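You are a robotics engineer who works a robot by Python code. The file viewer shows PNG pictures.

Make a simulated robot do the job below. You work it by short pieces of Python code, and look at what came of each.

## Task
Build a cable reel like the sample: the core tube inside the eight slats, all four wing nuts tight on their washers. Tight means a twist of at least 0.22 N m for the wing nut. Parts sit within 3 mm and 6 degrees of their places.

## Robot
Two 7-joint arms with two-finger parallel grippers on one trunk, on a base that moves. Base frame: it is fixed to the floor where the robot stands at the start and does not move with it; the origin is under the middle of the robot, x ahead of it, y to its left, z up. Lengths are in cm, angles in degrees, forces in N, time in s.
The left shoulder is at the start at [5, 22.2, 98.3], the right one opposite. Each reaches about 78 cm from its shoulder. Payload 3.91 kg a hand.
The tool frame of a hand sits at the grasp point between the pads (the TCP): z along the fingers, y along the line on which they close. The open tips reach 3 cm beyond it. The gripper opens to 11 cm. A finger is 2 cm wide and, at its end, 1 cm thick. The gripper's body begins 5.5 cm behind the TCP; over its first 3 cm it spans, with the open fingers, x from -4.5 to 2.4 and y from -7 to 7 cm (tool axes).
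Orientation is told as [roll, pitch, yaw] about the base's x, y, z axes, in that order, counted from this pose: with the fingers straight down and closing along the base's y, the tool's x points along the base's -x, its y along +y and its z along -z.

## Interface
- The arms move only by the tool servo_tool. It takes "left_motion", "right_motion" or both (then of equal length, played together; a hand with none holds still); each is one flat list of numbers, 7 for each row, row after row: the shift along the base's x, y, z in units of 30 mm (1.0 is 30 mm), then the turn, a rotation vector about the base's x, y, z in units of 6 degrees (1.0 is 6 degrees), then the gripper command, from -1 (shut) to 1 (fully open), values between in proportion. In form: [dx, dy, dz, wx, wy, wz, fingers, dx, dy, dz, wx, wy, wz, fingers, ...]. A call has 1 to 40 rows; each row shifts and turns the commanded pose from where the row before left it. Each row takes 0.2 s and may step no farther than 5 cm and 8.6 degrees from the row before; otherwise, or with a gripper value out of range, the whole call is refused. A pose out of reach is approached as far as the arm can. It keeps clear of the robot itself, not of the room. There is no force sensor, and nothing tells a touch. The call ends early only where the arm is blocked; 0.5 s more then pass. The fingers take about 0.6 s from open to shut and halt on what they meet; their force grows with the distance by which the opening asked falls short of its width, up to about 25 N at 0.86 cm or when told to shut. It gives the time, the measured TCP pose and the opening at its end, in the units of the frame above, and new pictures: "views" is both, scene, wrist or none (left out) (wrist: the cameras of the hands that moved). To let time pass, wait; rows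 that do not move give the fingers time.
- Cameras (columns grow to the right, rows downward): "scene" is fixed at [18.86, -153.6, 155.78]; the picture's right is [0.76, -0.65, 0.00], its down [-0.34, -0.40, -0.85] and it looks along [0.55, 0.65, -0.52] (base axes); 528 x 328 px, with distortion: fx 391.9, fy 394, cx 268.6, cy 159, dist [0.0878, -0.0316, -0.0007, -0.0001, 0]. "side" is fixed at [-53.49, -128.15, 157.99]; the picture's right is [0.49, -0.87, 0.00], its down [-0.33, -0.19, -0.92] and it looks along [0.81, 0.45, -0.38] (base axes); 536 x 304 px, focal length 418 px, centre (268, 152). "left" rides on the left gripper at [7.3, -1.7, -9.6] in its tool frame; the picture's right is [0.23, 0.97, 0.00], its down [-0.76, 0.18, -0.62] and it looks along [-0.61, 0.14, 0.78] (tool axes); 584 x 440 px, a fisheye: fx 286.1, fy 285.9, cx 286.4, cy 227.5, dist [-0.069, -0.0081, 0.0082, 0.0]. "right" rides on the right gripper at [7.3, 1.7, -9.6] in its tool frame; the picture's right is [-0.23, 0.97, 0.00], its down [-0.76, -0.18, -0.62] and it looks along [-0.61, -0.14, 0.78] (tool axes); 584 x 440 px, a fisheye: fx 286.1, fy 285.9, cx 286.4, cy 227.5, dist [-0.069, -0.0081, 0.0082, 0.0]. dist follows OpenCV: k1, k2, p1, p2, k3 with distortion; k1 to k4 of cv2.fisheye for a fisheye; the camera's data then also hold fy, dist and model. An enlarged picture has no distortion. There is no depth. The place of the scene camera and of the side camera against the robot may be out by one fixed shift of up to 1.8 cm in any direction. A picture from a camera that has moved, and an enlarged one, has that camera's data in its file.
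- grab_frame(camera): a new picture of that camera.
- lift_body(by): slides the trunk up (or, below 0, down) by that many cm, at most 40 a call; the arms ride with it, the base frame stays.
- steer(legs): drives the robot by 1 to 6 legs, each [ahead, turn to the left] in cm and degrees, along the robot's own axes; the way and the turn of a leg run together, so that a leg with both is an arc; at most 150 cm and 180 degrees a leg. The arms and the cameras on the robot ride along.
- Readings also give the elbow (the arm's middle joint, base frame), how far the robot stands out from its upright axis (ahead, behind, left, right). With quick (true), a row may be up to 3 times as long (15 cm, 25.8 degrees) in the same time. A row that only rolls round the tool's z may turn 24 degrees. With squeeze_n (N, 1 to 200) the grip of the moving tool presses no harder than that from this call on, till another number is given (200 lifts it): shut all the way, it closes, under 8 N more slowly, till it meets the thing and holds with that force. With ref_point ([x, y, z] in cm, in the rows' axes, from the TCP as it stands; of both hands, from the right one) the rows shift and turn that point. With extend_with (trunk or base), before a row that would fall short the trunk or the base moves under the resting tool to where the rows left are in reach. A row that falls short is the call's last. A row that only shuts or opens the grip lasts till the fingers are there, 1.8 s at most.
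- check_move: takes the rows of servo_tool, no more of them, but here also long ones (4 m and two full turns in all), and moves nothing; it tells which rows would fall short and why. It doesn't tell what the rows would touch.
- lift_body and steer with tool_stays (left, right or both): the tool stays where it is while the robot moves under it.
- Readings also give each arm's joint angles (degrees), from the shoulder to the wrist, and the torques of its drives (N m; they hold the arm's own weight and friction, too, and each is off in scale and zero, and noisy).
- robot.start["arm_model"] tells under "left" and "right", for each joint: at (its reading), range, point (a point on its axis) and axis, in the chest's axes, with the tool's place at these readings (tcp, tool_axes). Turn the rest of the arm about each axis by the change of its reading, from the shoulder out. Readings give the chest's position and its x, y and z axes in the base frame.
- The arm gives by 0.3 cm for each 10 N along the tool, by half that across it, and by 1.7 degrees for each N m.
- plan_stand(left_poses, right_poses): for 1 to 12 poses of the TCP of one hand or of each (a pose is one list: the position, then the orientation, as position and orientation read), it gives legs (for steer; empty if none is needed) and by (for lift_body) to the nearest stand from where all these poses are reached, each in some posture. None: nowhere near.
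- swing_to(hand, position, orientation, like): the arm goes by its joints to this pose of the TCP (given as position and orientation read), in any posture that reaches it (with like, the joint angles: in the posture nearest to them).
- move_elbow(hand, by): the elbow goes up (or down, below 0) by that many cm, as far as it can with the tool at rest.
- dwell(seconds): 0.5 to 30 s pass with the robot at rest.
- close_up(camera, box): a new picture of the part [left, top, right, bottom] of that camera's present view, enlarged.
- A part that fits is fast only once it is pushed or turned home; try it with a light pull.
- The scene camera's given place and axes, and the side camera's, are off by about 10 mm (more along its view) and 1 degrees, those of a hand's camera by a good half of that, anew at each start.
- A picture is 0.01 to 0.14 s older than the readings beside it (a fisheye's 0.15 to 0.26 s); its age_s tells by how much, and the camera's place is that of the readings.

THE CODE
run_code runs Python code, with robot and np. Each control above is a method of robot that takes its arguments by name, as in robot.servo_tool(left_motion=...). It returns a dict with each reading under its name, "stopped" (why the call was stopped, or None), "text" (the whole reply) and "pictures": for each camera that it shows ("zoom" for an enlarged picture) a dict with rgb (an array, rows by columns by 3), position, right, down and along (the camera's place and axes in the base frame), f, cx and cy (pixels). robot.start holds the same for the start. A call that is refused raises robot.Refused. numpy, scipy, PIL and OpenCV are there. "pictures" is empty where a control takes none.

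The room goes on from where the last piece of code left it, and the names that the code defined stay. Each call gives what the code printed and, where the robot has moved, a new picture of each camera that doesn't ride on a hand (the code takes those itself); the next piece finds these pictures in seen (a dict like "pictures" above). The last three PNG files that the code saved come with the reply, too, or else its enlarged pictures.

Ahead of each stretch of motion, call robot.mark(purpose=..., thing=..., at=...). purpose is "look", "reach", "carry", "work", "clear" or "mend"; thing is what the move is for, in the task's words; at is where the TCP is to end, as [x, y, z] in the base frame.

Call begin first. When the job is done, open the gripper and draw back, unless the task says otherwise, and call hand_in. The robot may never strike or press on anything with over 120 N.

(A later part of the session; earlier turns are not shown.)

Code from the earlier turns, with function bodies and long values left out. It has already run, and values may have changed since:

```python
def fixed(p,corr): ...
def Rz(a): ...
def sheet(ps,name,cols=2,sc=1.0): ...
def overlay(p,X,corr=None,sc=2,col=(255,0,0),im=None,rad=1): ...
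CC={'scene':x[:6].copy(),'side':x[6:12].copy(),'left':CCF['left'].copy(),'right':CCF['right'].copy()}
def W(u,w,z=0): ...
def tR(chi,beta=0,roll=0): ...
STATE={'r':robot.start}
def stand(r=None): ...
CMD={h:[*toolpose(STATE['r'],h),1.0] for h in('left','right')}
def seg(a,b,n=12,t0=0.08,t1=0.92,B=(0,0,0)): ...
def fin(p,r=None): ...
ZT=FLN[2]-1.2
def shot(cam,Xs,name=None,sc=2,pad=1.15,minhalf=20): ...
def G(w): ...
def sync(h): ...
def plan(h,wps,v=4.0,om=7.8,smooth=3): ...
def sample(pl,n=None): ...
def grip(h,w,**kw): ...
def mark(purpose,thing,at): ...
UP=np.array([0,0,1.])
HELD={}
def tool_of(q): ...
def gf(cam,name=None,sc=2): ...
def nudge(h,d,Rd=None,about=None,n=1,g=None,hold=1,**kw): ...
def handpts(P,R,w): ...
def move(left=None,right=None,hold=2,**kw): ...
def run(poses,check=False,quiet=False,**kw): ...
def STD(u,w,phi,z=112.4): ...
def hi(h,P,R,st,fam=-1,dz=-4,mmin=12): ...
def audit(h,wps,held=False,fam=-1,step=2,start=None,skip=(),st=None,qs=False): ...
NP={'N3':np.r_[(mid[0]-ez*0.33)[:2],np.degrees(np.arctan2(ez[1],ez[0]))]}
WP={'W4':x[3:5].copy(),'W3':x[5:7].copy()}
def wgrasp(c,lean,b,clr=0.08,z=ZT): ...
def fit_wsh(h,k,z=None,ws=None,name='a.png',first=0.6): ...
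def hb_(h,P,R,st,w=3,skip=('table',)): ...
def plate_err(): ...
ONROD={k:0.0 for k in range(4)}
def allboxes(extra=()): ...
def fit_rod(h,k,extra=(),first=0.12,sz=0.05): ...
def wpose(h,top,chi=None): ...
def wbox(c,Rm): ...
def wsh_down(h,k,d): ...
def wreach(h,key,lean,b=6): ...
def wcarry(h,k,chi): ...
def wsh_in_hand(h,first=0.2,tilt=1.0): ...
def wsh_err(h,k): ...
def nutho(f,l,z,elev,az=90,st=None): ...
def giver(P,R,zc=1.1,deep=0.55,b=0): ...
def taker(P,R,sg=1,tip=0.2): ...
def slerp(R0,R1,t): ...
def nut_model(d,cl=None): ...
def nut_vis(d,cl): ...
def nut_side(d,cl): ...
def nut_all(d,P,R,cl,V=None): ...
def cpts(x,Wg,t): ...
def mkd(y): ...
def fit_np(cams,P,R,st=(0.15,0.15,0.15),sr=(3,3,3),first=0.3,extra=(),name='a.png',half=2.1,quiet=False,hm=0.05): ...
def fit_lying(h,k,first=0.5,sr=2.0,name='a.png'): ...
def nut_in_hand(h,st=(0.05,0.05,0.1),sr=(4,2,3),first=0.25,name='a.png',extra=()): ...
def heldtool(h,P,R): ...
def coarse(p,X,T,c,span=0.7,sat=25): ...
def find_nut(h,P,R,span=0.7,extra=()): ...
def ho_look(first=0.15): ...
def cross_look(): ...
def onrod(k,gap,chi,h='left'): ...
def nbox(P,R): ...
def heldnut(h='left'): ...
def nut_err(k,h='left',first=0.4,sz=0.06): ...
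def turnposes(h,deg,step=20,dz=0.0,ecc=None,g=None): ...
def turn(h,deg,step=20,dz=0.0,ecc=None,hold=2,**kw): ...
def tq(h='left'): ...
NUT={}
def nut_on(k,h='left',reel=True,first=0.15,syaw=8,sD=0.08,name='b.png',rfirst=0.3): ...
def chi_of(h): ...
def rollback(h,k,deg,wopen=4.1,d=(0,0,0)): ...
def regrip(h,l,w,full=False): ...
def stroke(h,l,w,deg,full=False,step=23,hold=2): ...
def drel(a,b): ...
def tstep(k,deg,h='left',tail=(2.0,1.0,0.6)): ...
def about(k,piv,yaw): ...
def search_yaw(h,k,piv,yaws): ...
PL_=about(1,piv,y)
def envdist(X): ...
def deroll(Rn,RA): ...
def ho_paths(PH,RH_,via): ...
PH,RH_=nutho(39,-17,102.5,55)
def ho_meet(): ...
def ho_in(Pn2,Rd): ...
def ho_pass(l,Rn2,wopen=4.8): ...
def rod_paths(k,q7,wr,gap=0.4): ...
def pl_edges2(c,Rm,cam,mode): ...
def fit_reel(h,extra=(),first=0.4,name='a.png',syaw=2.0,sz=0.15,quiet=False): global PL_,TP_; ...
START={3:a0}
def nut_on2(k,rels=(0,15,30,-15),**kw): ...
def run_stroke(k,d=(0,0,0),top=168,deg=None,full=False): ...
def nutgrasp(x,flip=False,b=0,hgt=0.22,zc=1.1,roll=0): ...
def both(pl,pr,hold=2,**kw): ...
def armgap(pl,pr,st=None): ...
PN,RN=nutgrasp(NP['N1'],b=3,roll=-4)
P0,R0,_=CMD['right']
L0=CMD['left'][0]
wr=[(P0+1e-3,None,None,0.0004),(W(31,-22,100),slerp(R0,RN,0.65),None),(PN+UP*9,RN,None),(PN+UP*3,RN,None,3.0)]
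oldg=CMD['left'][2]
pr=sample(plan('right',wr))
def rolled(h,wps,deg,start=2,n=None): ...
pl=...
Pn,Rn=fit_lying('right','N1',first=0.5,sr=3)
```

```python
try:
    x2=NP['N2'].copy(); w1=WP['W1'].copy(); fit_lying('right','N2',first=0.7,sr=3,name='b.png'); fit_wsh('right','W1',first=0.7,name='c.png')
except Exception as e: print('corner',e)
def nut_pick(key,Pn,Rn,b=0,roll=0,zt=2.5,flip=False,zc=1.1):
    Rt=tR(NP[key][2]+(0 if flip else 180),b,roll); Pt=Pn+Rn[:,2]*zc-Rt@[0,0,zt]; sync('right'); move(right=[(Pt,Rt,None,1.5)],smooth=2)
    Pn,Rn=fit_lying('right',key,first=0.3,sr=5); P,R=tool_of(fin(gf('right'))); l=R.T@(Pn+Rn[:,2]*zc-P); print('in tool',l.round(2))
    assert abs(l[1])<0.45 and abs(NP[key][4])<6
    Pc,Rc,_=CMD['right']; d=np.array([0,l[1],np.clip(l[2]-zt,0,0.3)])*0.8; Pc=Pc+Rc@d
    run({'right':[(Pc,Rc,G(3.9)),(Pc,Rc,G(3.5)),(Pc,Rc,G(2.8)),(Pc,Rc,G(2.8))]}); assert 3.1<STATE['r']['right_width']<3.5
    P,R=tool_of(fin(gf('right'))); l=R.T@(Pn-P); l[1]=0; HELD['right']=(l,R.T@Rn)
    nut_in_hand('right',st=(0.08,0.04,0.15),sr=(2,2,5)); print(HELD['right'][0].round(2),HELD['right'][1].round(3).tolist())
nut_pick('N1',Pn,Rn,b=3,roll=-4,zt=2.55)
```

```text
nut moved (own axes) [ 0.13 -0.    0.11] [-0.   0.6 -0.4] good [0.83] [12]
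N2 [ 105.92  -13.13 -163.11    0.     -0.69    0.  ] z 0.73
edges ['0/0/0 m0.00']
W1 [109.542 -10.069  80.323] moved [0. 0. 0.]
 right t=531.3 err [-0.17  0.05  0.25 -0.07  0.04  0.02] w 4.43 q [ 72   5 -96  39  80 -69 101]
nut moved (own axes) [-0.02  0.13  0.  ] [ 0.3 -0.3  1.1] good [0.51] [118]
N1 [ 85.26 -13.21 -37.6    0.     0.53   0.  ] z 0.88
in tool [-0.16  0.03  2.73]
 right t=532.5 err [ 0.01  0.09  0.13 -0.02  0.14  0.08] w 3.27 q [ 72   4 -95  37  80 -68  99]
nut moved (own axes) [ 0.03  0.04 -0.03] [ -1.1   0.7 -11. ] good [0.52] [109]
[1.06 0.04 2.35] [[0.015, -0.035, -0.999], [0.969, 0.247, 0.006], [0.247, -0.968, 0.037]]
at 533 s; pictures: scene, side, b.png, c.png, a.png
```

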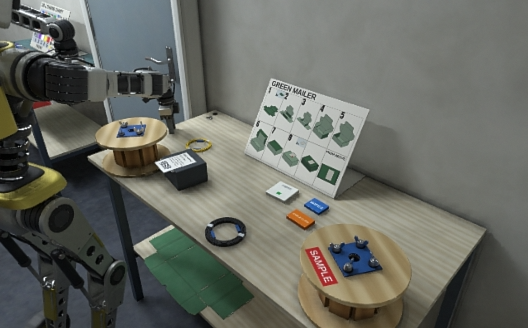

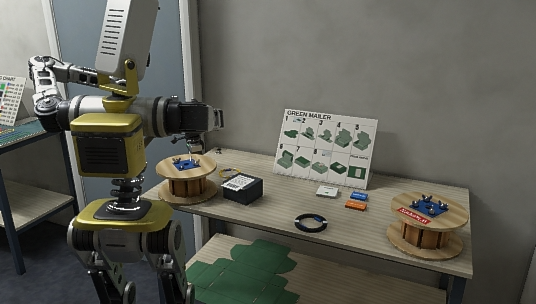

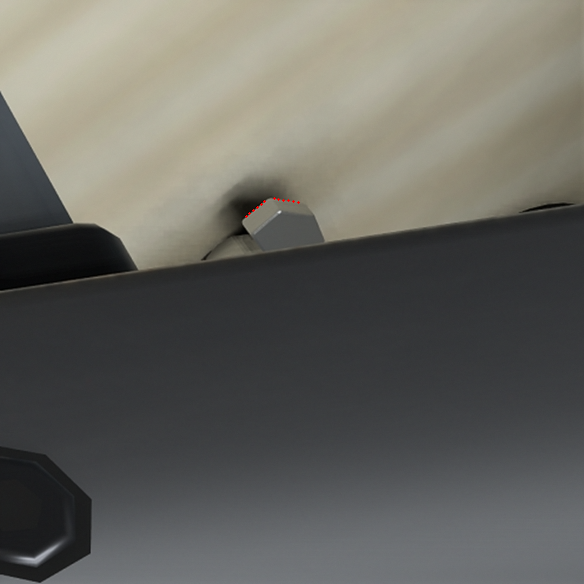

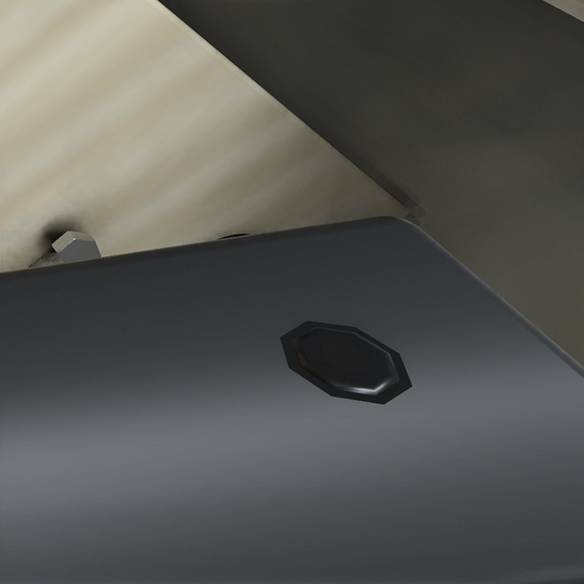

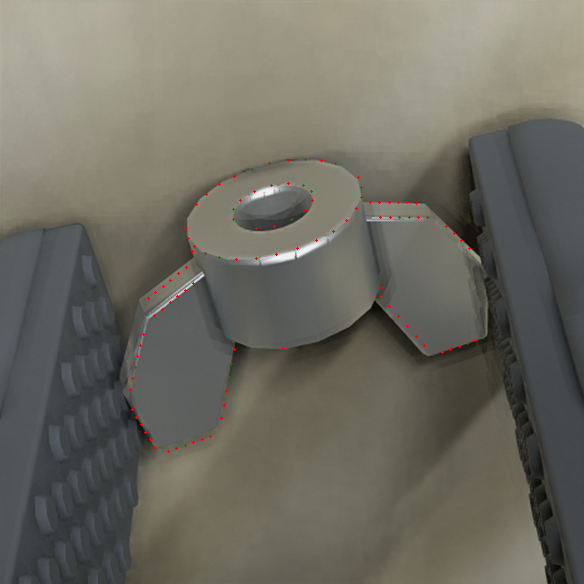

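```python
NP['N2']=x2.copy(); WP['W1']=w1.copy()
mark('carry','wing nut',heldtool('right',PH,RH_)[0])
nudge('right',UP*0.8,n=1,hold=3)
Pn,Rn=nut_in_hand('right',st=(0.05,0.05,0.05),sr=(5,2,8)); print(HELD['right'][0].round(2),HELD['right'][1].round(3).tolist())
def ho_paths2(PH,RH_,via,ldelay=8):
    l,Rl=HELD['right']; Rd=deroll(Rl,np.eye(3)); RA=RH_@Rd.T; PA=PH-RA@l; PB,RB=taker(PH,RH_); P0,R0,_=CMD['right']; L0,LR0,_=CMD['left']
    wr=[(P0+UP*9,slerp(R0,RA,0.08),None)]+[(v,slerp(R0,RA,f),None) for v,f in via]+[(PA,RA,None,2.5)]
    wl=[(L0+1e-3,None,None,np.sqrt(3)*1e-3/ldelay),(L0*0.35+(PB-RB[:,2]*8)*0.65+UP*1.0,slerp(LR0,RB,0.7),G(2.9),2.5),(PB-RB[:,2]*5,RB,None,1.8)]
    audit('right',wr,qs=True); audit('left',wl,qs=True); armgap(sample(plan('left',wl)),sample(plan('right',wr))); return wl,wr,PA
wl,wr,PA=ho_paths2(PH,RH_,[(W(30,-13,100),0.35),(W(23,-22,103.5),0.8)],ldelay=14); ok=move(left=wl,right=wr,check=True)
```

```text
right t=533.4 err [-0.04 -0.01  0.1  -0.03  0.16  0.05] w 3.27 q [ 73   5 -95  40  80 -69 100]
nut moved (own axes) [-0.  0. -0.] [ 0.2 -0.1  0. ] good [0.55] [110]
[1.07 0.04 2.35] [[0.013, -0.039, -0.999], [0.969, 0.247, 0.003], [0.247, -0.968, 0.041]]
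right 22/2.2ta[108 -58 100] 38/6.0[ 84 -67 101] 45/7.7[ 74 -70  95] 49/8.4[ 72 -65  85] 41/8.3[ 72 -60  71] 35/8.1[ 75 -54  53] 31/8.0[ 84 -46  31] 30/8.2[ 97 -45   4] 31/8.3[114 -45 -24] 32/7.9[126 -49 -47] 32/7.7[132 -55 -63] 30/7.8[134 -57 -70] 30/7.8[134 -57 -70]
left 12/12.0[  90 -103   74] 12/12.0[  90 -103   74] 12/12.0[  90 -103   74] 12/12.0[  90 -103   74] 12/12.0[  90 -103   74] 12/12.0[  90 -103   74] 12/12.0[  90 -103   74] 13/11.9[  91 -102   75] 15/12.3[  91 -100   77] 22/12.1[ 92 -93  80] 25/12.1[ 89 -89  82] 33/11.5[ 88 -82  83] 36/11.0[ 88 -75  84] 33/10.8[ 86 -73  84] 33/10.8[ 86 -73  84]
arm-arm [13.9, 15.1, 13.8, 13.2, 15.4, 17.0, 18.1, 18.9, 17.9, 15.6, 10.4, 6.8, 4.4, 3.5]
29 rows: every row is in reach
at 533 s; pictures: scene, side, a.png
```

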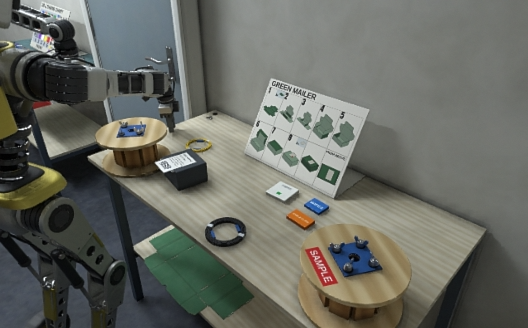

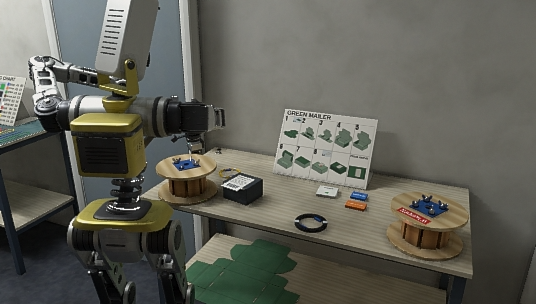

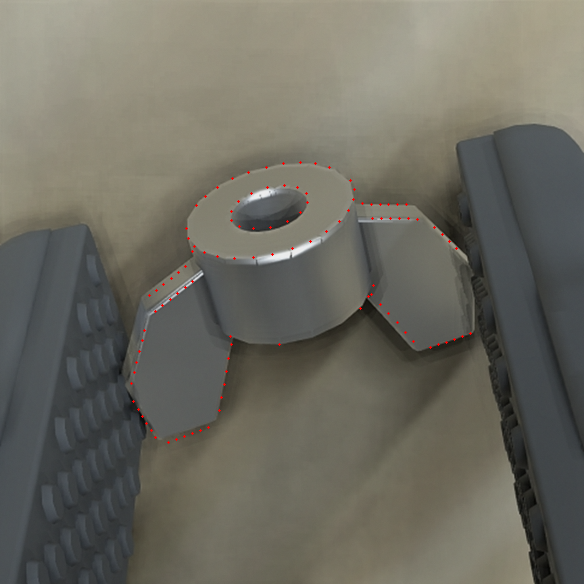

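```python
move(left=wl,right=wr,check='go'); Pn2,Rd=ho_meet()
```

```text
left t=539.3 err [-0.02  0.21 -0.03 -0.13  0.08  0.24] w 2.95 q [102  13 -96  98 106 -51  82]
 right t=539.3 err [-0.09  0.26 -0.05  0.1   0.04 -0.09] w 3.27 q [ 70  73 -78 111 136 -56 -72]
nut moved (own axes) [ 0.01 -0.08  0.05] [2.  0.5 1.4] good [0.61] [109]
coarse [ 0.7  16.81 14.81]
nut moved (own axes) [-0.02  0.03 -0.07] [ 2.1 -0.5  1.1] good [0.74] [96]
shift [-0.04 -0.16  0.02] nut in left [-0.04  0.23  8.15] [[1.0, 0.006, -0.001], [0.006, -1.0, -0.003], [-0.001, 0.003, -1.0]]
at 539 s; pictures: scene, side, a.png, b.png
```

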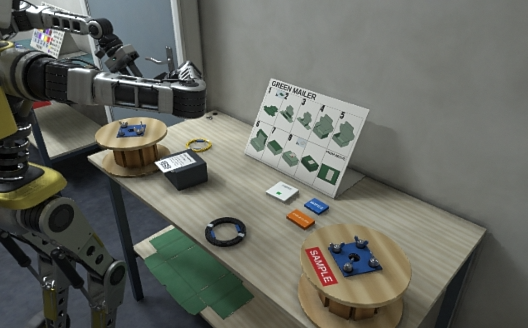

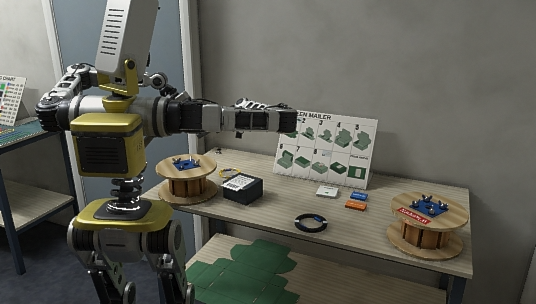

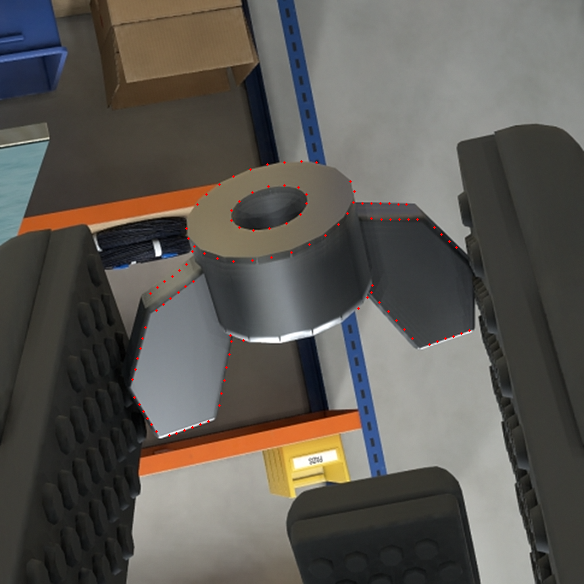

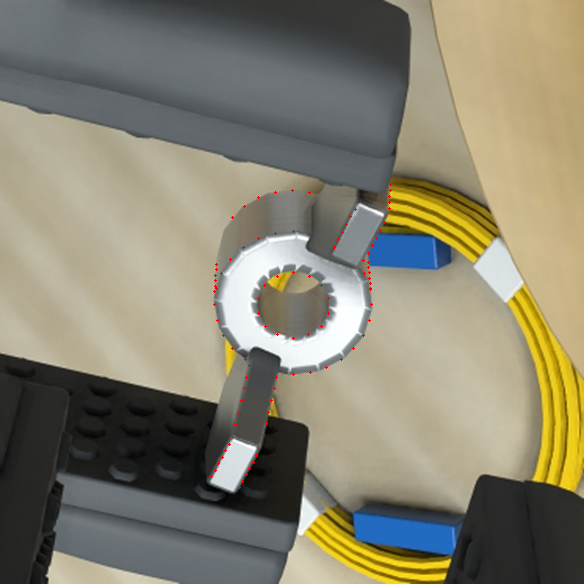

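```python
Pn2,Rn2,l=ho_in(Pn2,Rd)
```

```text
left t=540.6 err [-0.01 -0.01 -0.04 -0.18  0.03 -0.17] w 2.95 q [  99    8 -100   94  103  -46   82]
coarse [ 0.7  16.85 14.85]
nut moved (own axes) [-0.05  0.02 -0.07] [ 2.1 -0.7  1.4] good [0.71] [84]
shift [-0.07 -0.16  0.01] nut in left [-0.09 -0.06  3.18] [[0.975, 0.222, -0.016], [0.223, -0.974, 0.03], [-0.009, -0.033, -0.999]]
at 541 s; pictures: scene, side, b.png
```

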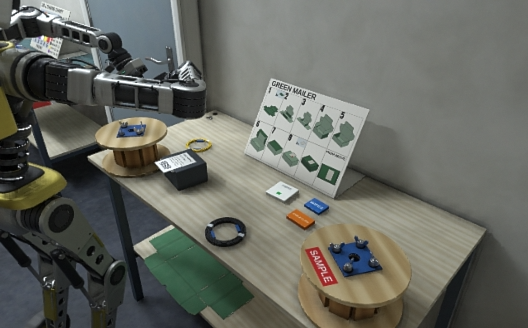

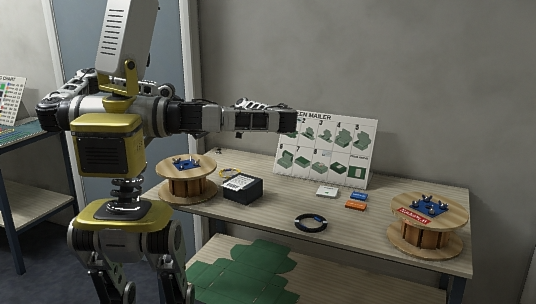

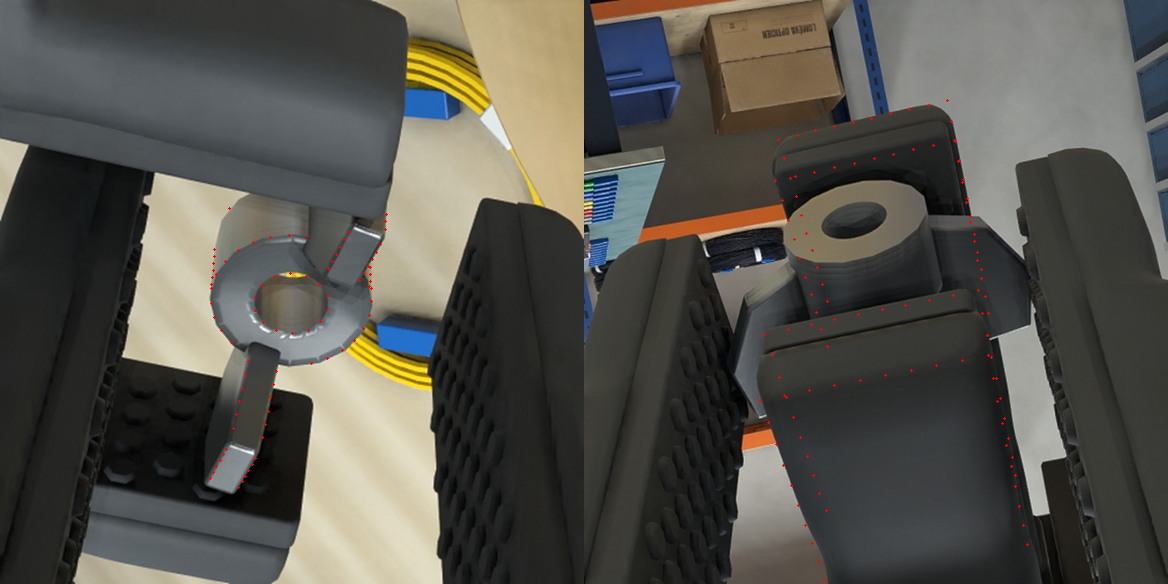

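```python
ho_pass(np.array([-0.05,-0.05,3.2]),Rn2); cross_look()
for phi in(52,57,62):
  for z in(110,114):
    st=STD(-24.4,-16.8,phi,z); print(phi,z)
    print('   N2 F',[hb_('right',*nutgrasp(NP['N2'],True,b),st,4.5) for b in(4,9)])
    print('   N2 H',[hb_('right',*nutgrasp(NP['N2'],False,-b),st,4.5) for b in(9,14)])
    print('   W1',[hb_('right',*wgrasp(WP['W1'],205,b),st,3.6) for b in(20,28)])
```

```text
left t=542.0 err [-0.01 -0.1  -0.07  0.1  -0.19 -0.22] w 1.34 q [  99    8 -100   94  102  -46   83]
nut moved (own axes) [-0.1   0.05 -0.02] [-0.2  0.3 -1.2] good [0.32] [69]
nut moved (own axes) [0.01 0.01 0.05] [-0.  -3.  -2.5] good [0.28] [76]
nut moved (own axes) [0.02 0.01 0.1 ] [ 0.5 -0.1  2.4] good [0.62] [88]
[0.02 0.   3.12] [[0.938, 0.345, -0.005], [0.345, -0.938, 0.008], [-0.002, -0.009, -1.0]] 1.34
coarse [ 0.85  9.88 -2.12]
nut moved (own axes) [-0.01  0.06 -0.05] [-0.3 -0.5 -2.4] good [0.67] [81]
seen from the right [ 0.08  0.08 -0.04]
52 110
   N2 F ['no', "26 (1.1, 'door') [ 61  38 -16  35  30 -88  19]"]
   N2 H ["11 (0.8, 'wall') [  61   38  -16   35   30  -88 -161]", "21 (1.9, 'top') [  57   47  -35   47   47  -83 -150]"]
   W1 ['no', "32 (-0.8, 'door') [ 56  37 -13  39  26 -69  13]"]
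52 114
   N2 F ['no', "22 (1.1, 'door') [ 59  35 -10  29  23 -82  16]"]
   N2 H ["8 (0.8, 'wall') [  59   35  -10   29   23  -82 -164]", "20 (1.9, 'door') [  55   45  -36   43   47  -77 -151]"]
   W1 ['no', "25 (-0.8, 'door') [ 57  38 -24  32  34 -61  14]"]
57 110
   N2 F ["23 (1.0, 'door') [ 61  43 -12  31  30 -92  16]", "27 (1.1, 'door') [ 54  51 -28  45  48 -88  26]"]
   N2 H ["15 (0.8, 'wall') [  53   49  -19   45   40  -90 -156]", "23 (1.9, 'door') [  49   55  -29   54   50  -84 -148]"]
   W1 ["22 (-1.2, 'door') [ 62  42 -13  28  28 -73   8]", "41 (-0.8, 'door') [ 50  51 -24  47  41 -68  20]"]
57 114
   N2 F ["17 (1.0, 'door') [ 61  42 -15  23  32 -84  15]", "31 (1.1, 'door') [ 51  47 -20  40  41 -84  23]"]
   N2 H ["14 (0.8, 'wall') [  51   47  -20   40   41  -84 -157]", "23 (1.9, 'door') [  46   53  -30   50   50  -78 -149]"]
   W1 ["10 (-1.2, 'door') [ 64  40 -18  16  32 -64   5]", "36 (-0.8, 'door') [ 51  51 -35  42  48 -60  22]"]
62 110
   N2 F ["21 (1.0, 'door') [ 51  53 -13  40  41 -93  20]", "26 (1.1, 'door') [ 44  59 -20  51  51 -88  28]"]
   N2 H ["19 (0.8, 'wall') [  44   59  -20   51   51  -88 -152]", "25 (1.9, 'door') [  37   62  -19   60   53  -84 -147]"]
   W1 ["32 (-1.2, 'door') [ 51  49  -6  38  31 -77   9]", "45 (-0.8, 'door') [ 39  58 -16  54  44 -69  22]"]
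62 114
   N2 F ["26 (1.0, 'door') [ 49  49  -6  35  34 -89  17]", "32 (1.1, 'door') [ 42  57 -21  47  51 -83  27]"]
   N2 H ["18 (0.8, 'wall') [  42   57  -21   47   51  -83 -153]", "24 (1.9, 'door') [  35   60  -21   56   53  -78 -147]"]
   W1 ["25 (-1.2, 'door') [ 50  48  -8  32  33 -70   8]", "42 (-0.8, 'door') [ 40  59 -27  49  50 -60  24]"]
at 543 s; pictures: scene, side, a.png, b.png
```

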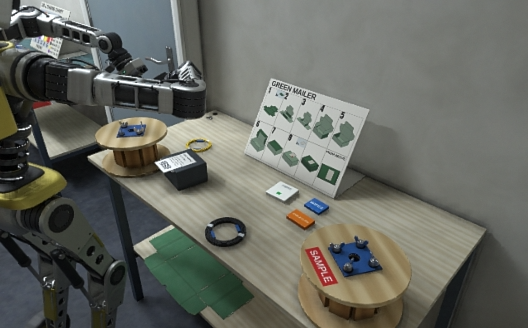

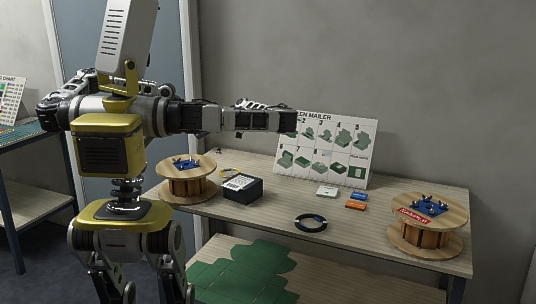

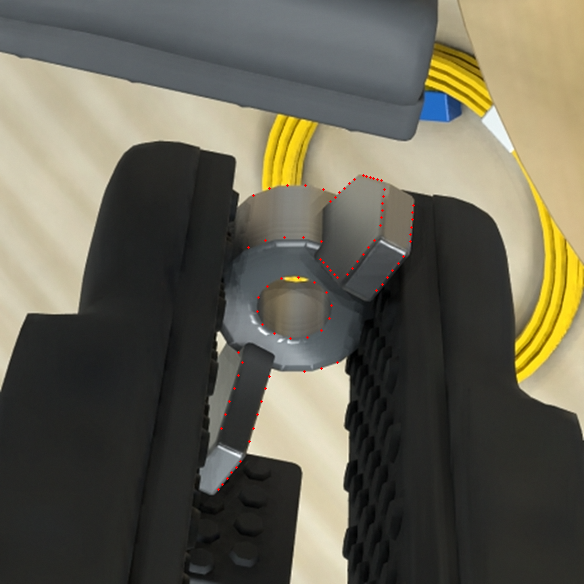

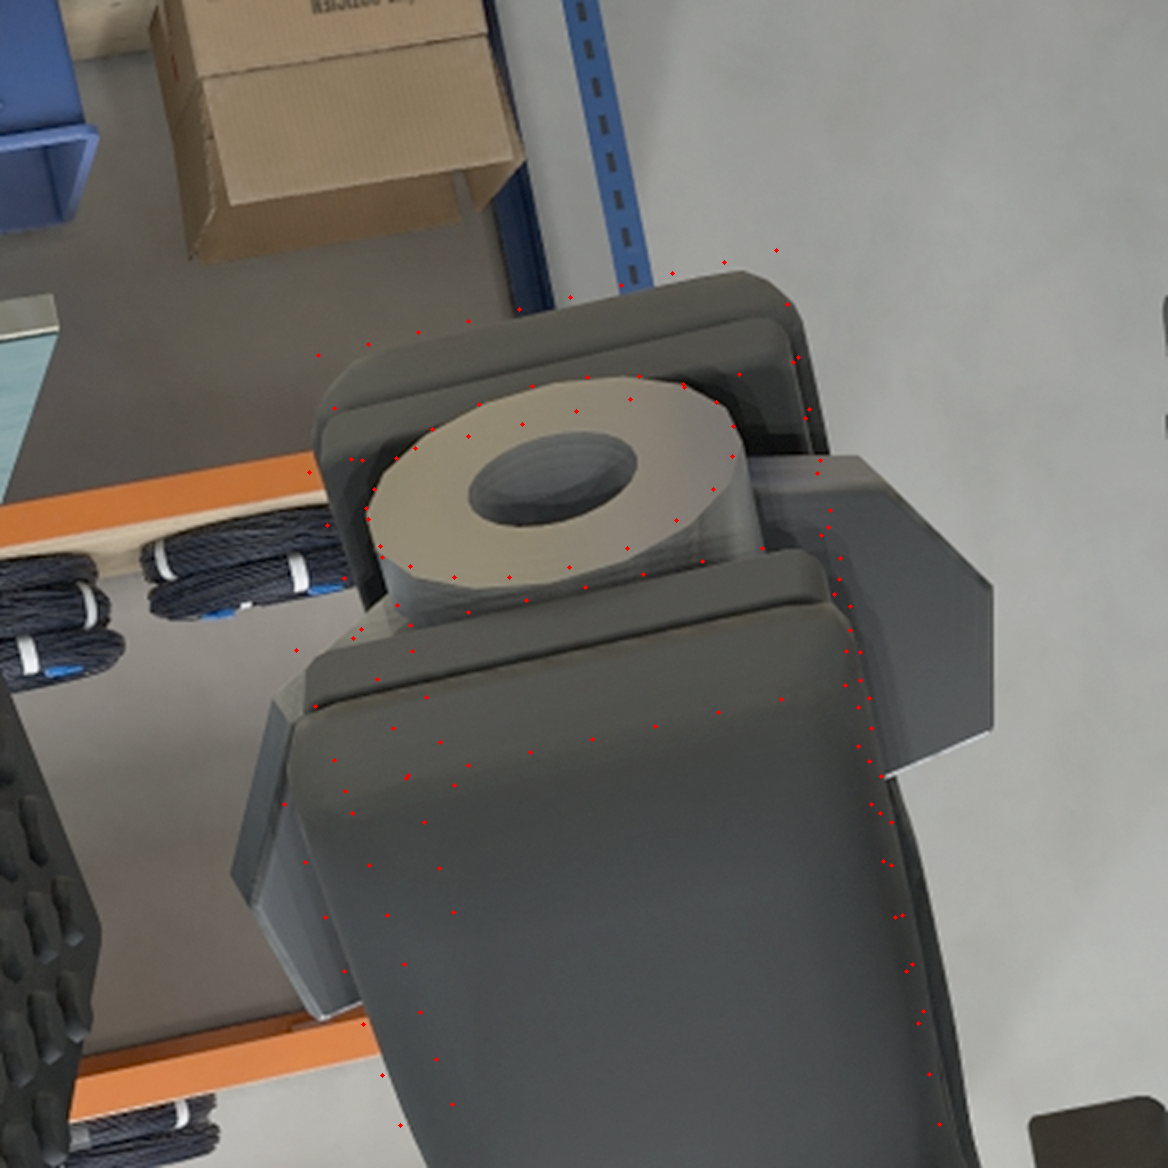

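```python
HELD['left']=(np.array([-0.01,0.01,3.17]),Rz(20.5)@np.diag([1.,-1,-1]))
P0,R0,_=CMD['right']; RW_=tR(190,6)
wr=[(P0-R0[:,2]*6,None,None,3),(W(25,-35,103.5),slerp(R0,RW_,0.5),G(4.4)),(W(28,-40,103),RW_,None)]
wl,P1=rod_paths(2,163,wr,gap=0.4); mark('carry','wing nut',P1-UP*1.45)
move(left=wl,right=wr,check='go')
d=nut_err(2,first=0.6)
```

```text
left 30/7.2[ 87 -62  84] 30/7.2[ 87 -62  84] 30/7.0[ 84 -65  91] 28/6.3[ 79 -73 109] 25/5.6[ 77 -82 126] 22/4.1[ 78 -88 142] 14/2.1ro[ 81 -92 157] 8/0.4ro[ 83 -91 163] 8/-0.0ro[ 82 -91 163]
right 28/8.3[135 -59 -72] 31/11.1[133 -68 -68] 34/12.2[129 -67 -58] 33/12.1[121 -65 -43] 31/12.0[112 -65 -27] 31/12.6[101 -71  -9] 30/12.6[ 92 -77   8] 30/12.8[ 86 -85  24] 21/12.7[ 81 -93  37] 17/12.7[ 79 -97  43] 17/12.7[ 79 -97  43]
hand-hand [1.2, 3.9, 6.1, 9.1, 11.0, 12.8, 13.7, 14.5, 15.1, 14.9]
 left t=546.9 err [ 0.02 -0.1  -0.1   0.06 -0.22 -0.34] w 1.33 q [ 110  -10 -114   99  107  -61  161]
 right t=546.9 err [ 0.05  0.32  0.05  0.09 -0.1  -0.08] w 4.45 q [ 80  78 -76 106  85 -90  45]
reel [ 64.73 -26.61  92.26 -30.95] moved [ 0.06  0.07 -0.05  0.57] good [0.87, 0.87] 129
tip-bore [ 0.035  0.127 -0.266] tilt [-0.2 -0.1]
at 547 s; pictures: scene, side, a.png, b.png
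```

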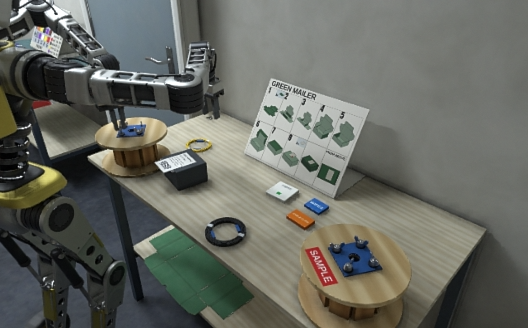

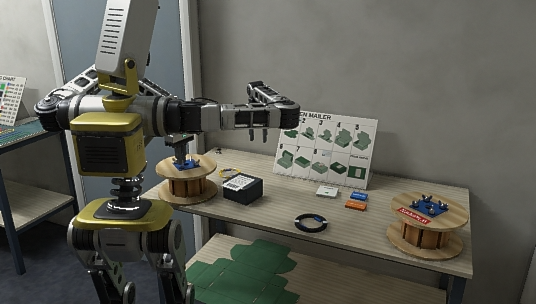

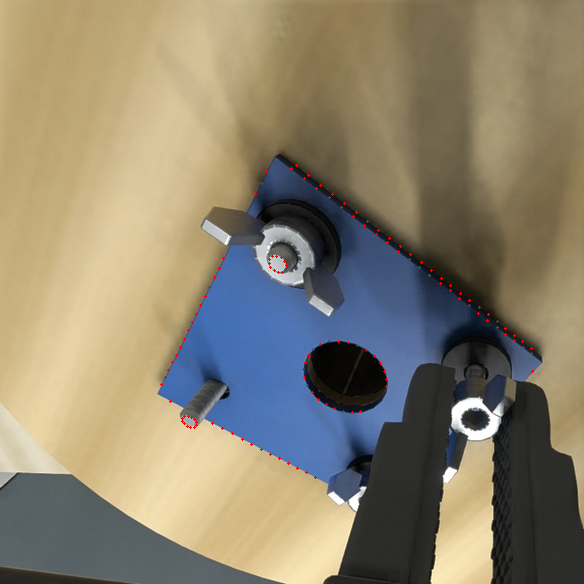

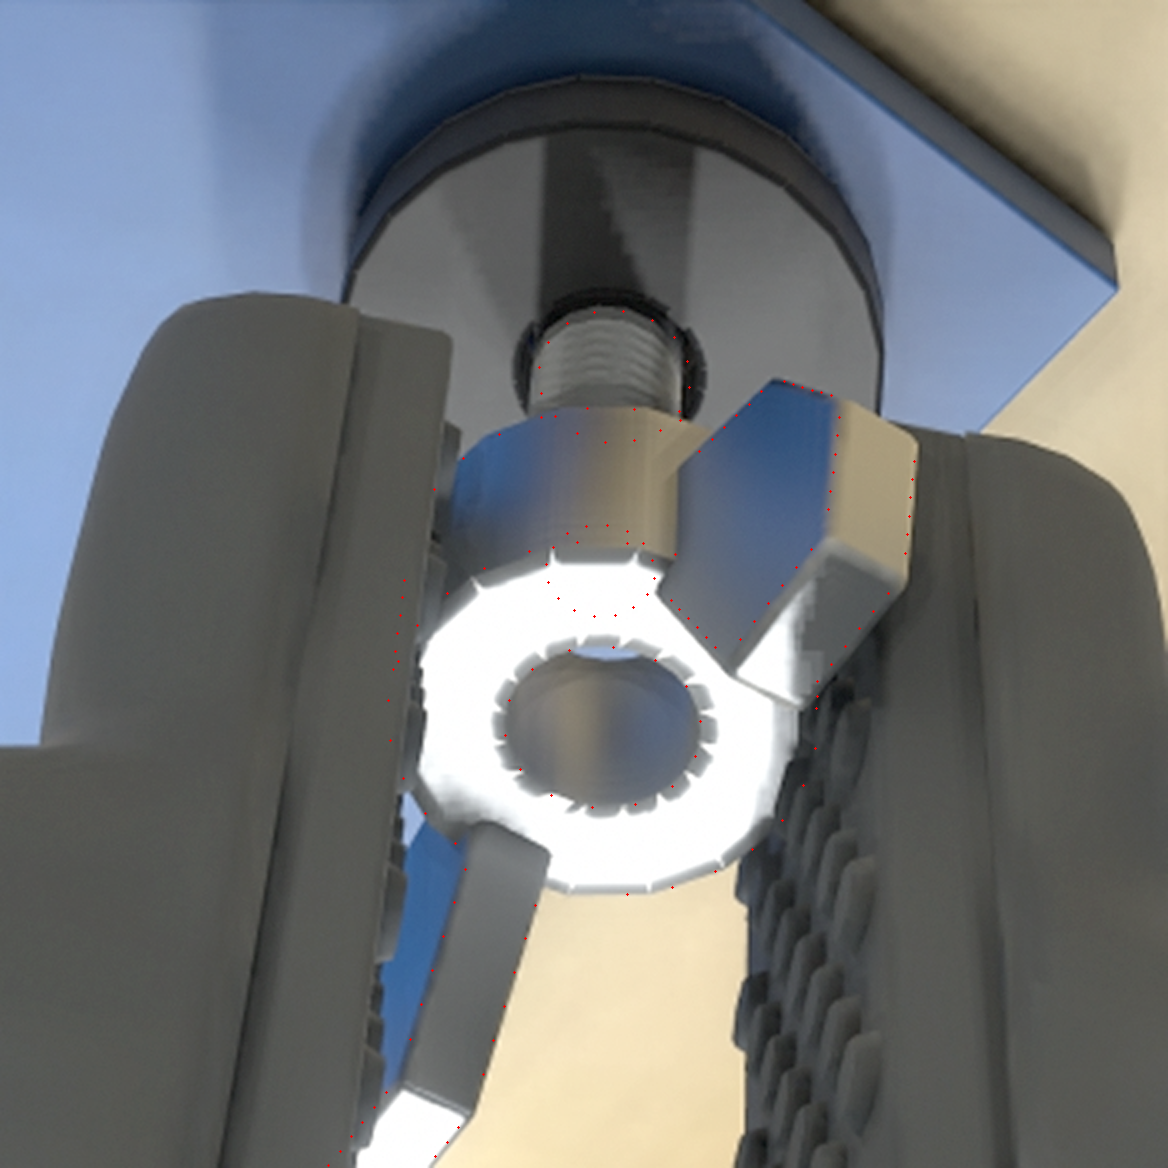

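```python
mark('work','wing nut',CMD['left'][0]-UP*1.4)
P,R,g=CMD['left']; dl=np.r_[d[:2]*0.75,0]; run({'left':[(P+dl-UP*0.12,R,g),(P+dl-UP*0.33,R,g)]+[(P+dl-UP*0.55,R,g)]*3})
d=nut_err(2,first=0.2); print(tq())
```

```text
left t=548.0 err [-0.04 -0.02 -0.17 -0.01 -0.27 -0.31] w 1.33 q [ 109  -10 -114   99  106  -61  161]
reel [ 64.69 -26.6   92.21 -30.92] moved [-0.04  0.01 -0.1   0.02] good [0.84, 0.84] 127
tip-bore [ 0.032 -0.042  0.306] tilt [-0.3  0. ]
[ 7.34  1.42  6.22  0.21  0.24 -0.19  0.02]
at 548 s; pictures: scene, side, a.png, b.png
```

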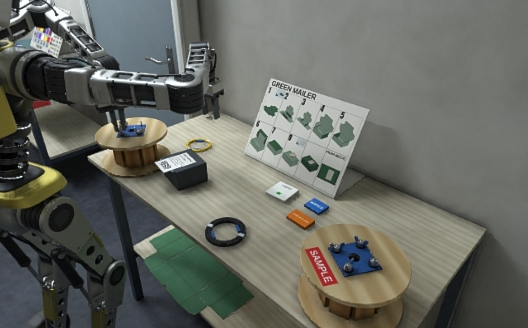

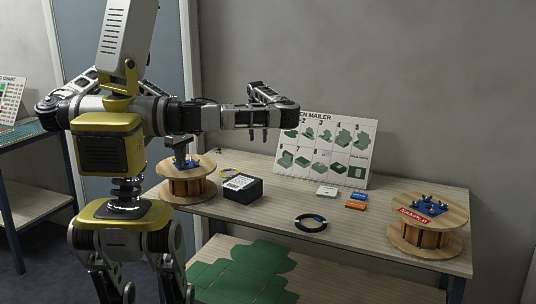

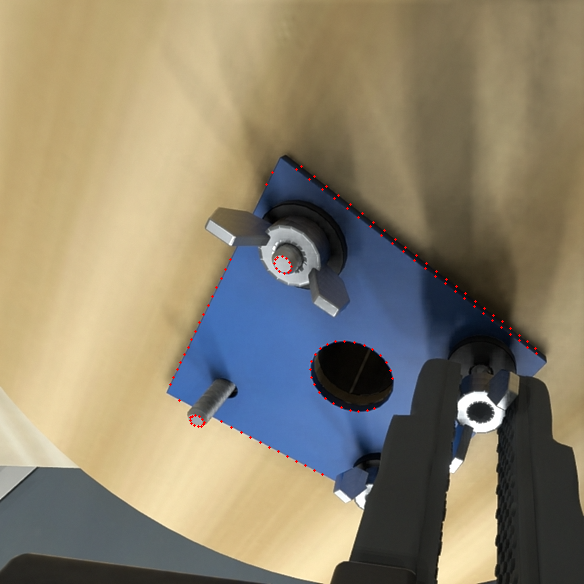

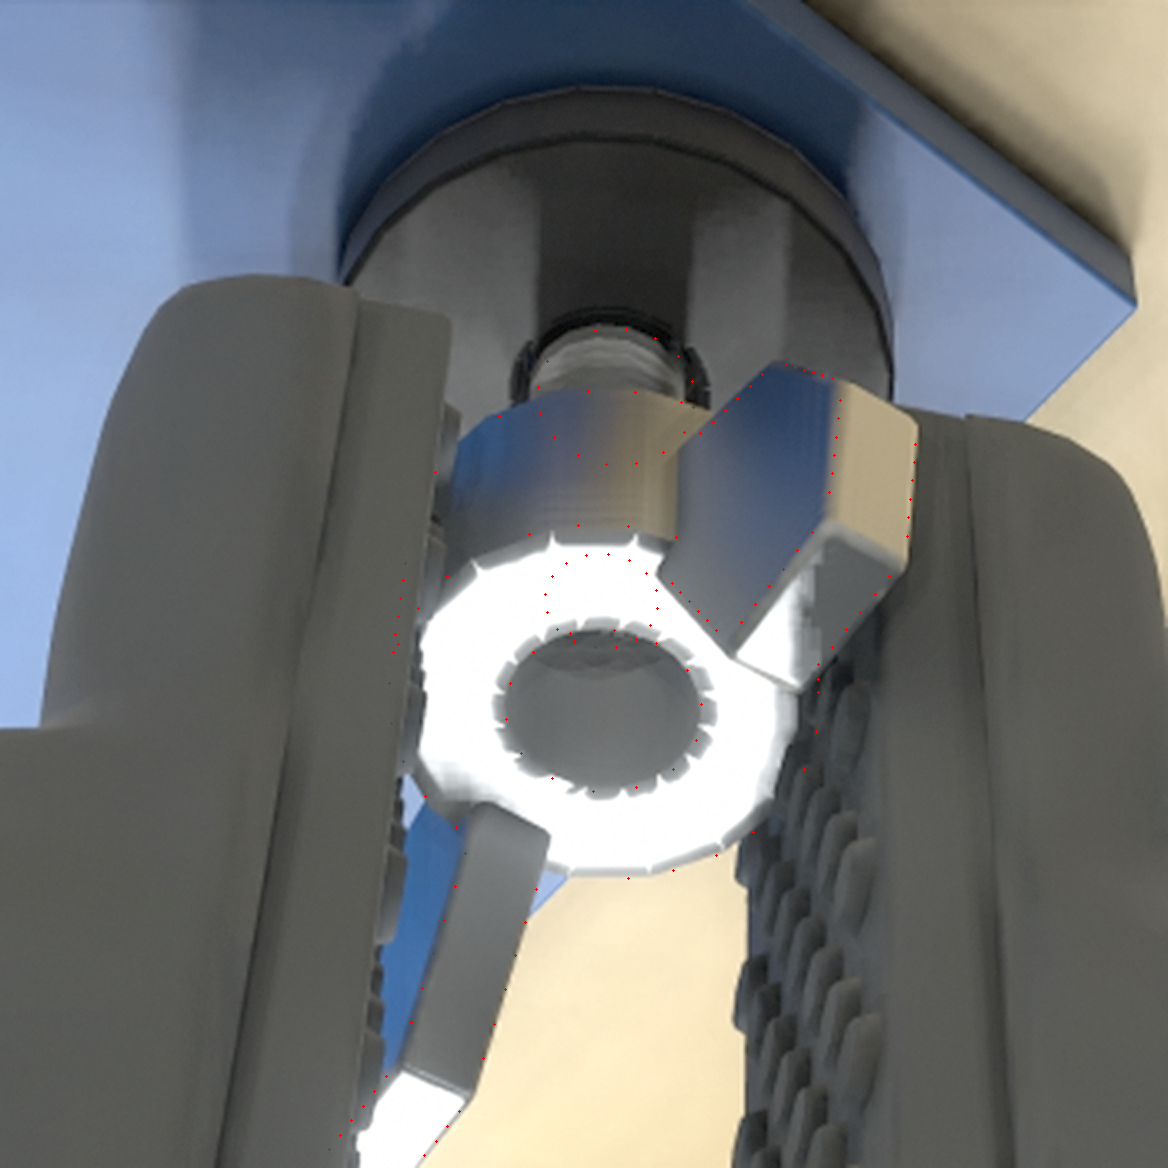

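```python
def thread_start(k,d):
    nudge('left',[d[0]*0.3,d[1]*0.3,-(1.04-d[2])-0.15],n=3,hold=1); print(tq())
    a=np.degrees(np.arctan2(HELD['left'][1][1,0],HELD['left'][1][0,0]))
    NUT[k]=[1.04,chi_of('left')-a]; START[k]=NUT[k][1]-PL_[3]; l,rel=nut_on2(k,rels=(0,-12,12),first=0.25,syaw=8,sD=0.06); assert 0.9<NUT[k][0]<1.15
    q7=STATE['r']['left_joint angles'][6]; A=q7+167; START[k]=NUT[k][1]-PL_[3]
    turn('left',A,22.5,dz=-0.02,ecc=l[:2]); print(tq()); NUT[k]=[NUT[k][0]+A/3600,NUT[k][1]-A]
    return nut_on2(k,sD=0.03,first=0.25,syaw=8,rfirst=0.5)
l,rel=thread_start(2,d)
```

```text
left t=548.9 err [ 0.04 -0.01  0.02 -0.1  -0.18 -0.4 ] w 1.34 q [ 108  -11 -115   99  105  -60  161]
[ 7.65  1.86  5.45  0.25 -0.03 -0.07  0.05]
reel [ 64.74 -26.58  92.09 -31.01] moved [ 0.05  0.02 -0.2  -0.08] good [0.78, 0.78] 138
nut 2 depth 0.883 az -114.6 (turned 0.6) rel to hand -20.1 in tool [ 0.03 -0.01  3.12] good 0.42 tip 8 off plate fit [ 0.03 -0.03  0.06]
   turned in all -0
Traceback (most recent call last):
  File "code289", line 8, in <module>
    l,rel=thread_start(2,d)
          ~~~~~~~~~~~~^^^^^
  File "code289", line 4, in thread_start
    NUT[k]=[1.04,chi_of('left')-a]; START[k]=NUT[k][1]-PL_[3]; l,rel=nut_on2(k,rels=(0,-12,12),first=0.25,syaw=8,sD=0.06); assert 0.9<NUT[k][0]<1.15
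                                                                                                                                  ^^^^^^^^^^^^^^^^^^
AssertionError
at 549 s; pictures: scene, side, b.png
```

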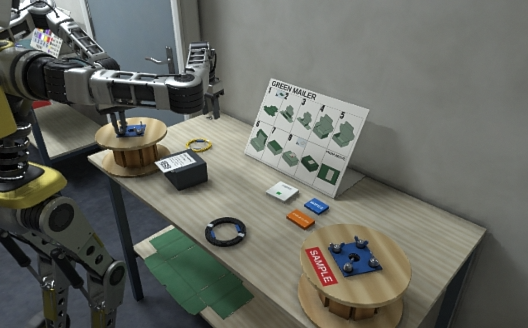

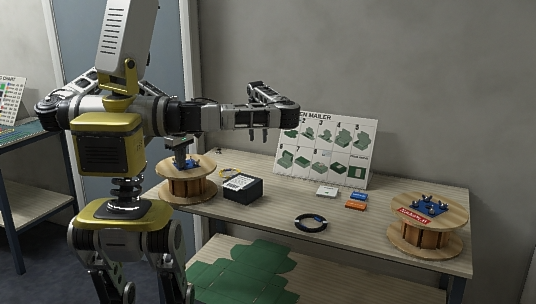

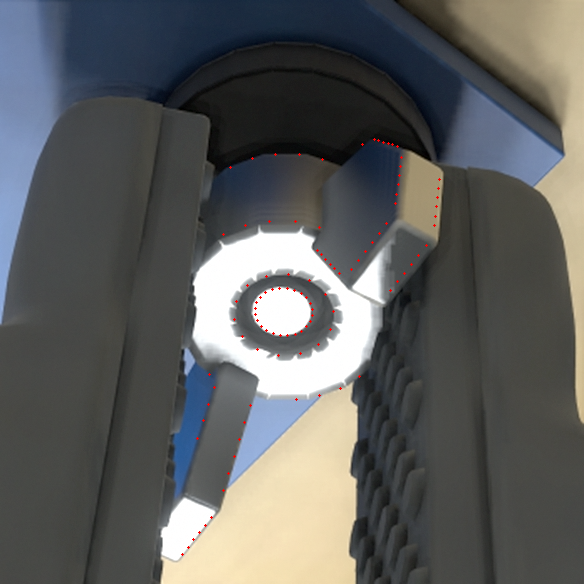

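```python
k=2; NUT[k][0]=1.04; PL_[2]=92.25
q7=STATE['r']['left_joint angles'][6]; A=q7+167; START[k]=NUT[k][1]-PL_[3]
turn('left',A,22.5,dz=-0.02,ecc=HELD['left'][0][:2]); print(tq()); NUT[k]=[NUT[k][0]+A/3600,NUT[k][1]-A]
l,rel=nut_on2(k,sD=0.05,first=0.25,syaw=8,rfirst=0.5)
```

```text
left t=552.4 err [ 0.01 -0.07 -0.09 -0.09  0.15 -0.12] w 1.33 q [  96   -6 -105   99   94  -74 -165]
[ 7.95 -0.09  7.99  0.76  0.06 -0.13 -0.05]
reel [ 64.69 -26.69  92.15 -32.24] moved [-0.04 -0.1  -0.14 -1.23] good [0.71, 0.71] 157
nut 2 depth 1.163 az -443.0 (turned 0.2) rel to hand -20.7 in tool [-0.01  0.    3.21] good 0.61 tip 24 off plate fit [ 0.04 -0.03  0.05]
   turned in all 327
at 552 s; pictures: scene, side, b.png
```

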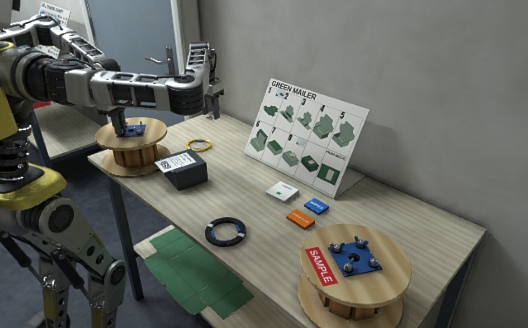

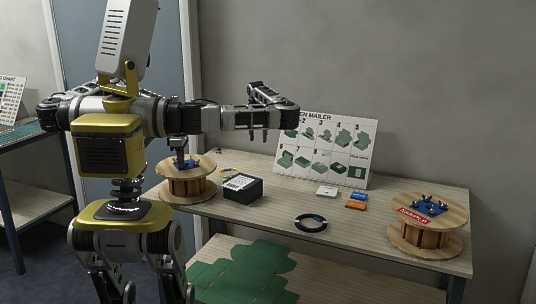

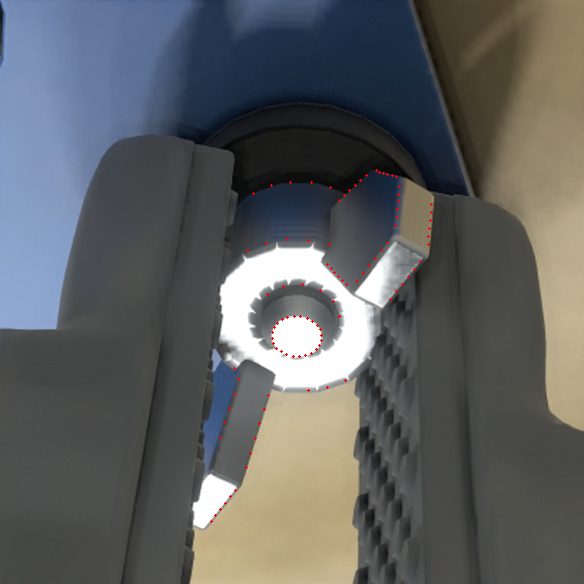

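```python
l,rel=run_stroke(2,d=UP*0.08); assert tq()[6]>-0.15 and STATE['reelgood']>0.55
l,rel=run_stroke(2); assert tq()[6]>-0.15 and STATE['reelgood']>0.55 and NUT[2][0]<1.37
l,rel=run_stroke(2)
```

```text
left t=556.6 err [-0.06  0.07  0.05  0.09 -0.03  0.09] w 4.09 q [ 109  -11 -116   99  106  -60  166]
reel [ 64.67 -26.59  92.23 -31.16] moved [-0.03  0.09 -0.06  1.08] good [0.46, 0.79] 139
nut 2 depth 1.143 az -443.9 (turned 0.0) rel to hand 5.5 in tool [ 0.12 -0.06  3.35] good 0.75 tip 23 off plate fit [ 0.05 -0.03  0.04]
   turned in all 329
 left t=561.1 err [-0.08 -0.03  0.04  0.13 -0.19 -0.53] w 1.33 q [  96   -6 -105   99   93  -74 -166]
[ 7.17  0.26  6.97  1.29  0.04  0.13 -0.02]
reel [ 64.63 -26.62  92.23 -31.83] moved [-0.04 -0.03 -0.06 -0.68] good [0.72, 0.72] 155
nut 2 depth 1.239 az -761.0 (turned 0.5) rel to hand 22.7 in tool [-0.08  0.01  3.26] good 0.56 tip 16 off plate fit [ 0.02 -0.03  0.04]
   turned in all 646
 left t=565.5 err [-0.02 -0.18  0.04  0.18  0.01 -0.03] w 4.13 q [ 109  -11 -115   99  106  -60  166]
reel [ 64.63 -26.67  92.25 -31.02] moved [ 0.   -0.05 -0.04  0.82] good [0.83, 0.84] 141
nut 2 depth 1.248 az -760.8 (turned 0.0) rel to hand 48.8 in tool [-0.1   0.06  3.23] good 0.61 tip 19 off plate fit [ 0.04 -0.04  0.05]
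   turned in all 646
 left t=570.3 err [-0.06 -0.07  0.05  0.15 -0.29 -0.09] w 1.36 q [  96   -6 -105   99   93  -74 -165]
[ 6.85 -0.56  5.8   1.05  0.06  0.09  0.02]
reel [ 64.64 -26.67  92.24 -31.92] moved [ 0.01  0.01 -0.05 -0.91] good [0.71, 0.73] 157
nut 2 depth 1.331 az -1118.1 (turned -0.0) rel to hand 25.3 in tool [0.01 0.01 3.23] good 0.62 tip 20 off plate fit [ 0.04 -0.04  0.05]
   turned in all 1003
 left t=574.4 err [-0.09 -0.04 -0.14  0.1   0.25  0.42] w 4.13 q [ 107  -11 -115   98  105  -60  166]
reel [ 64.58 -26.47  92.25 -29.67] moved [-0.07  0.2  -0.04  2.25] good [0.83, 0.84] 138
nut 2 depth 1.342 az -1117.2 (turned -0.0) rel to hand 52.3 in tool [-0.   -0.03  3.05] good 0.63 tip 18 off plate fit [ 0.04 -0.04  0.05]
   turned in all 1004
 left t=579.0 err [-0.04 -0.02 -0.11  0.14  0.24 -0.08] w 1.32 q [  95   -6 -105   98   93  -74 -166]
[ 8.86  0.1   9.83 -0.11 -0.14  0.26 -0.04]
reel [ 64.64 -26.57  92.27 -31.42] moved [ 0.06 -0.1  -0.02 -1.75] good [0.75, 0.74] 154
nut 2 depth 1.435 az -1435.4 (turned 0.9) rel to hand 68.6 in tool [-0.03  0.01  3.18] good 0.73 tip 21 off plate fit [ 0.03 -0.03  0.03]
   turned in all 1320
at 579 s; pictures: scene, side, b.png
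```

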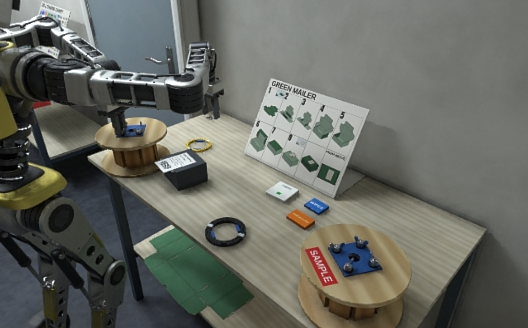

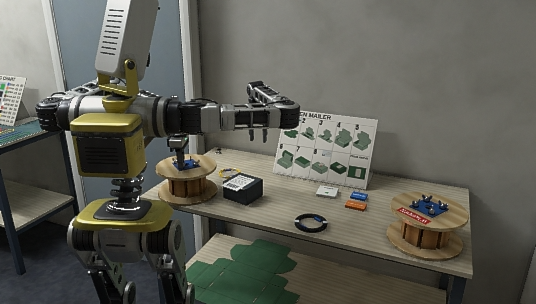

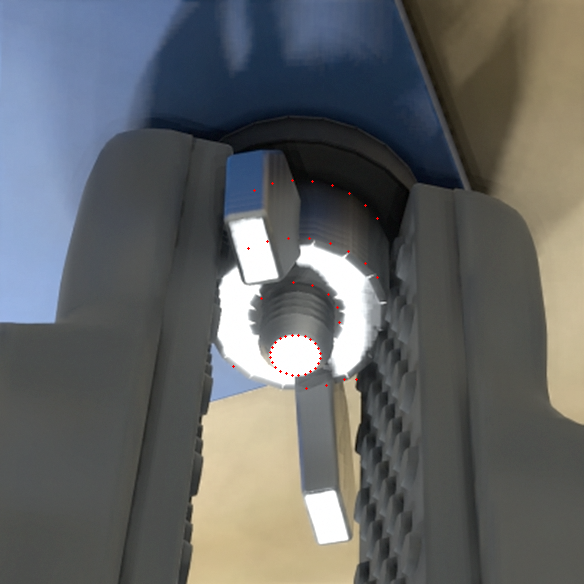

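```python
NUT[2]=[1.43,-1435.4-44.5]; l,rel=nut_on2(2,rels=(0,),sD=0.03,syaw=5); ONROD[2]=1.42
box=np.array([W(u,w,z) for u in(44,64) for w in(-12,16) for z in(78,100)])
ims=[]
for cam in('side','scene','right','left'):
    try:
        p=shot(cam,box); X=np.concatenate([seg(W(52,2,78),W(52,2,100),23,0,1)[0],seg(W(61.5,2,78),W(61.5,2,100),23,0,1)[0],seg(W(40,0,ZT),W(61,0,ZT),22,0,1)[0],seg(W(61,0,ZT),W(61,-12,ZT),13,0,1)[0]])
        ims.append(overlay(p,X,None,1)); STATE['corner'+cam]=p
    except Exception as e: print(cam,e)
sheet(ims,'a.png')
ps=fixed(gf('side'),CC['side']); pc=fixed(gf('scene'),CC['scene']); sheet([ps,pc],'b.png',cols=1,sc=2)
```

```text
reel [ 64.64 -26.57  92.27 -31.43] moved [ 0.    0.   -0.02 -0.01] good [0.74, 0.74] 154
nut 2 depth 1.420 az -1479.8 (turned 0.0) rel to hand 24.2 in tool [-0.   -0.    3.13] good 0.57 tip 17 off plate fit [ 0.04 -0.05  0.06]
   turned in all 1365
at 579 s; pictures: a.png, b.png
```

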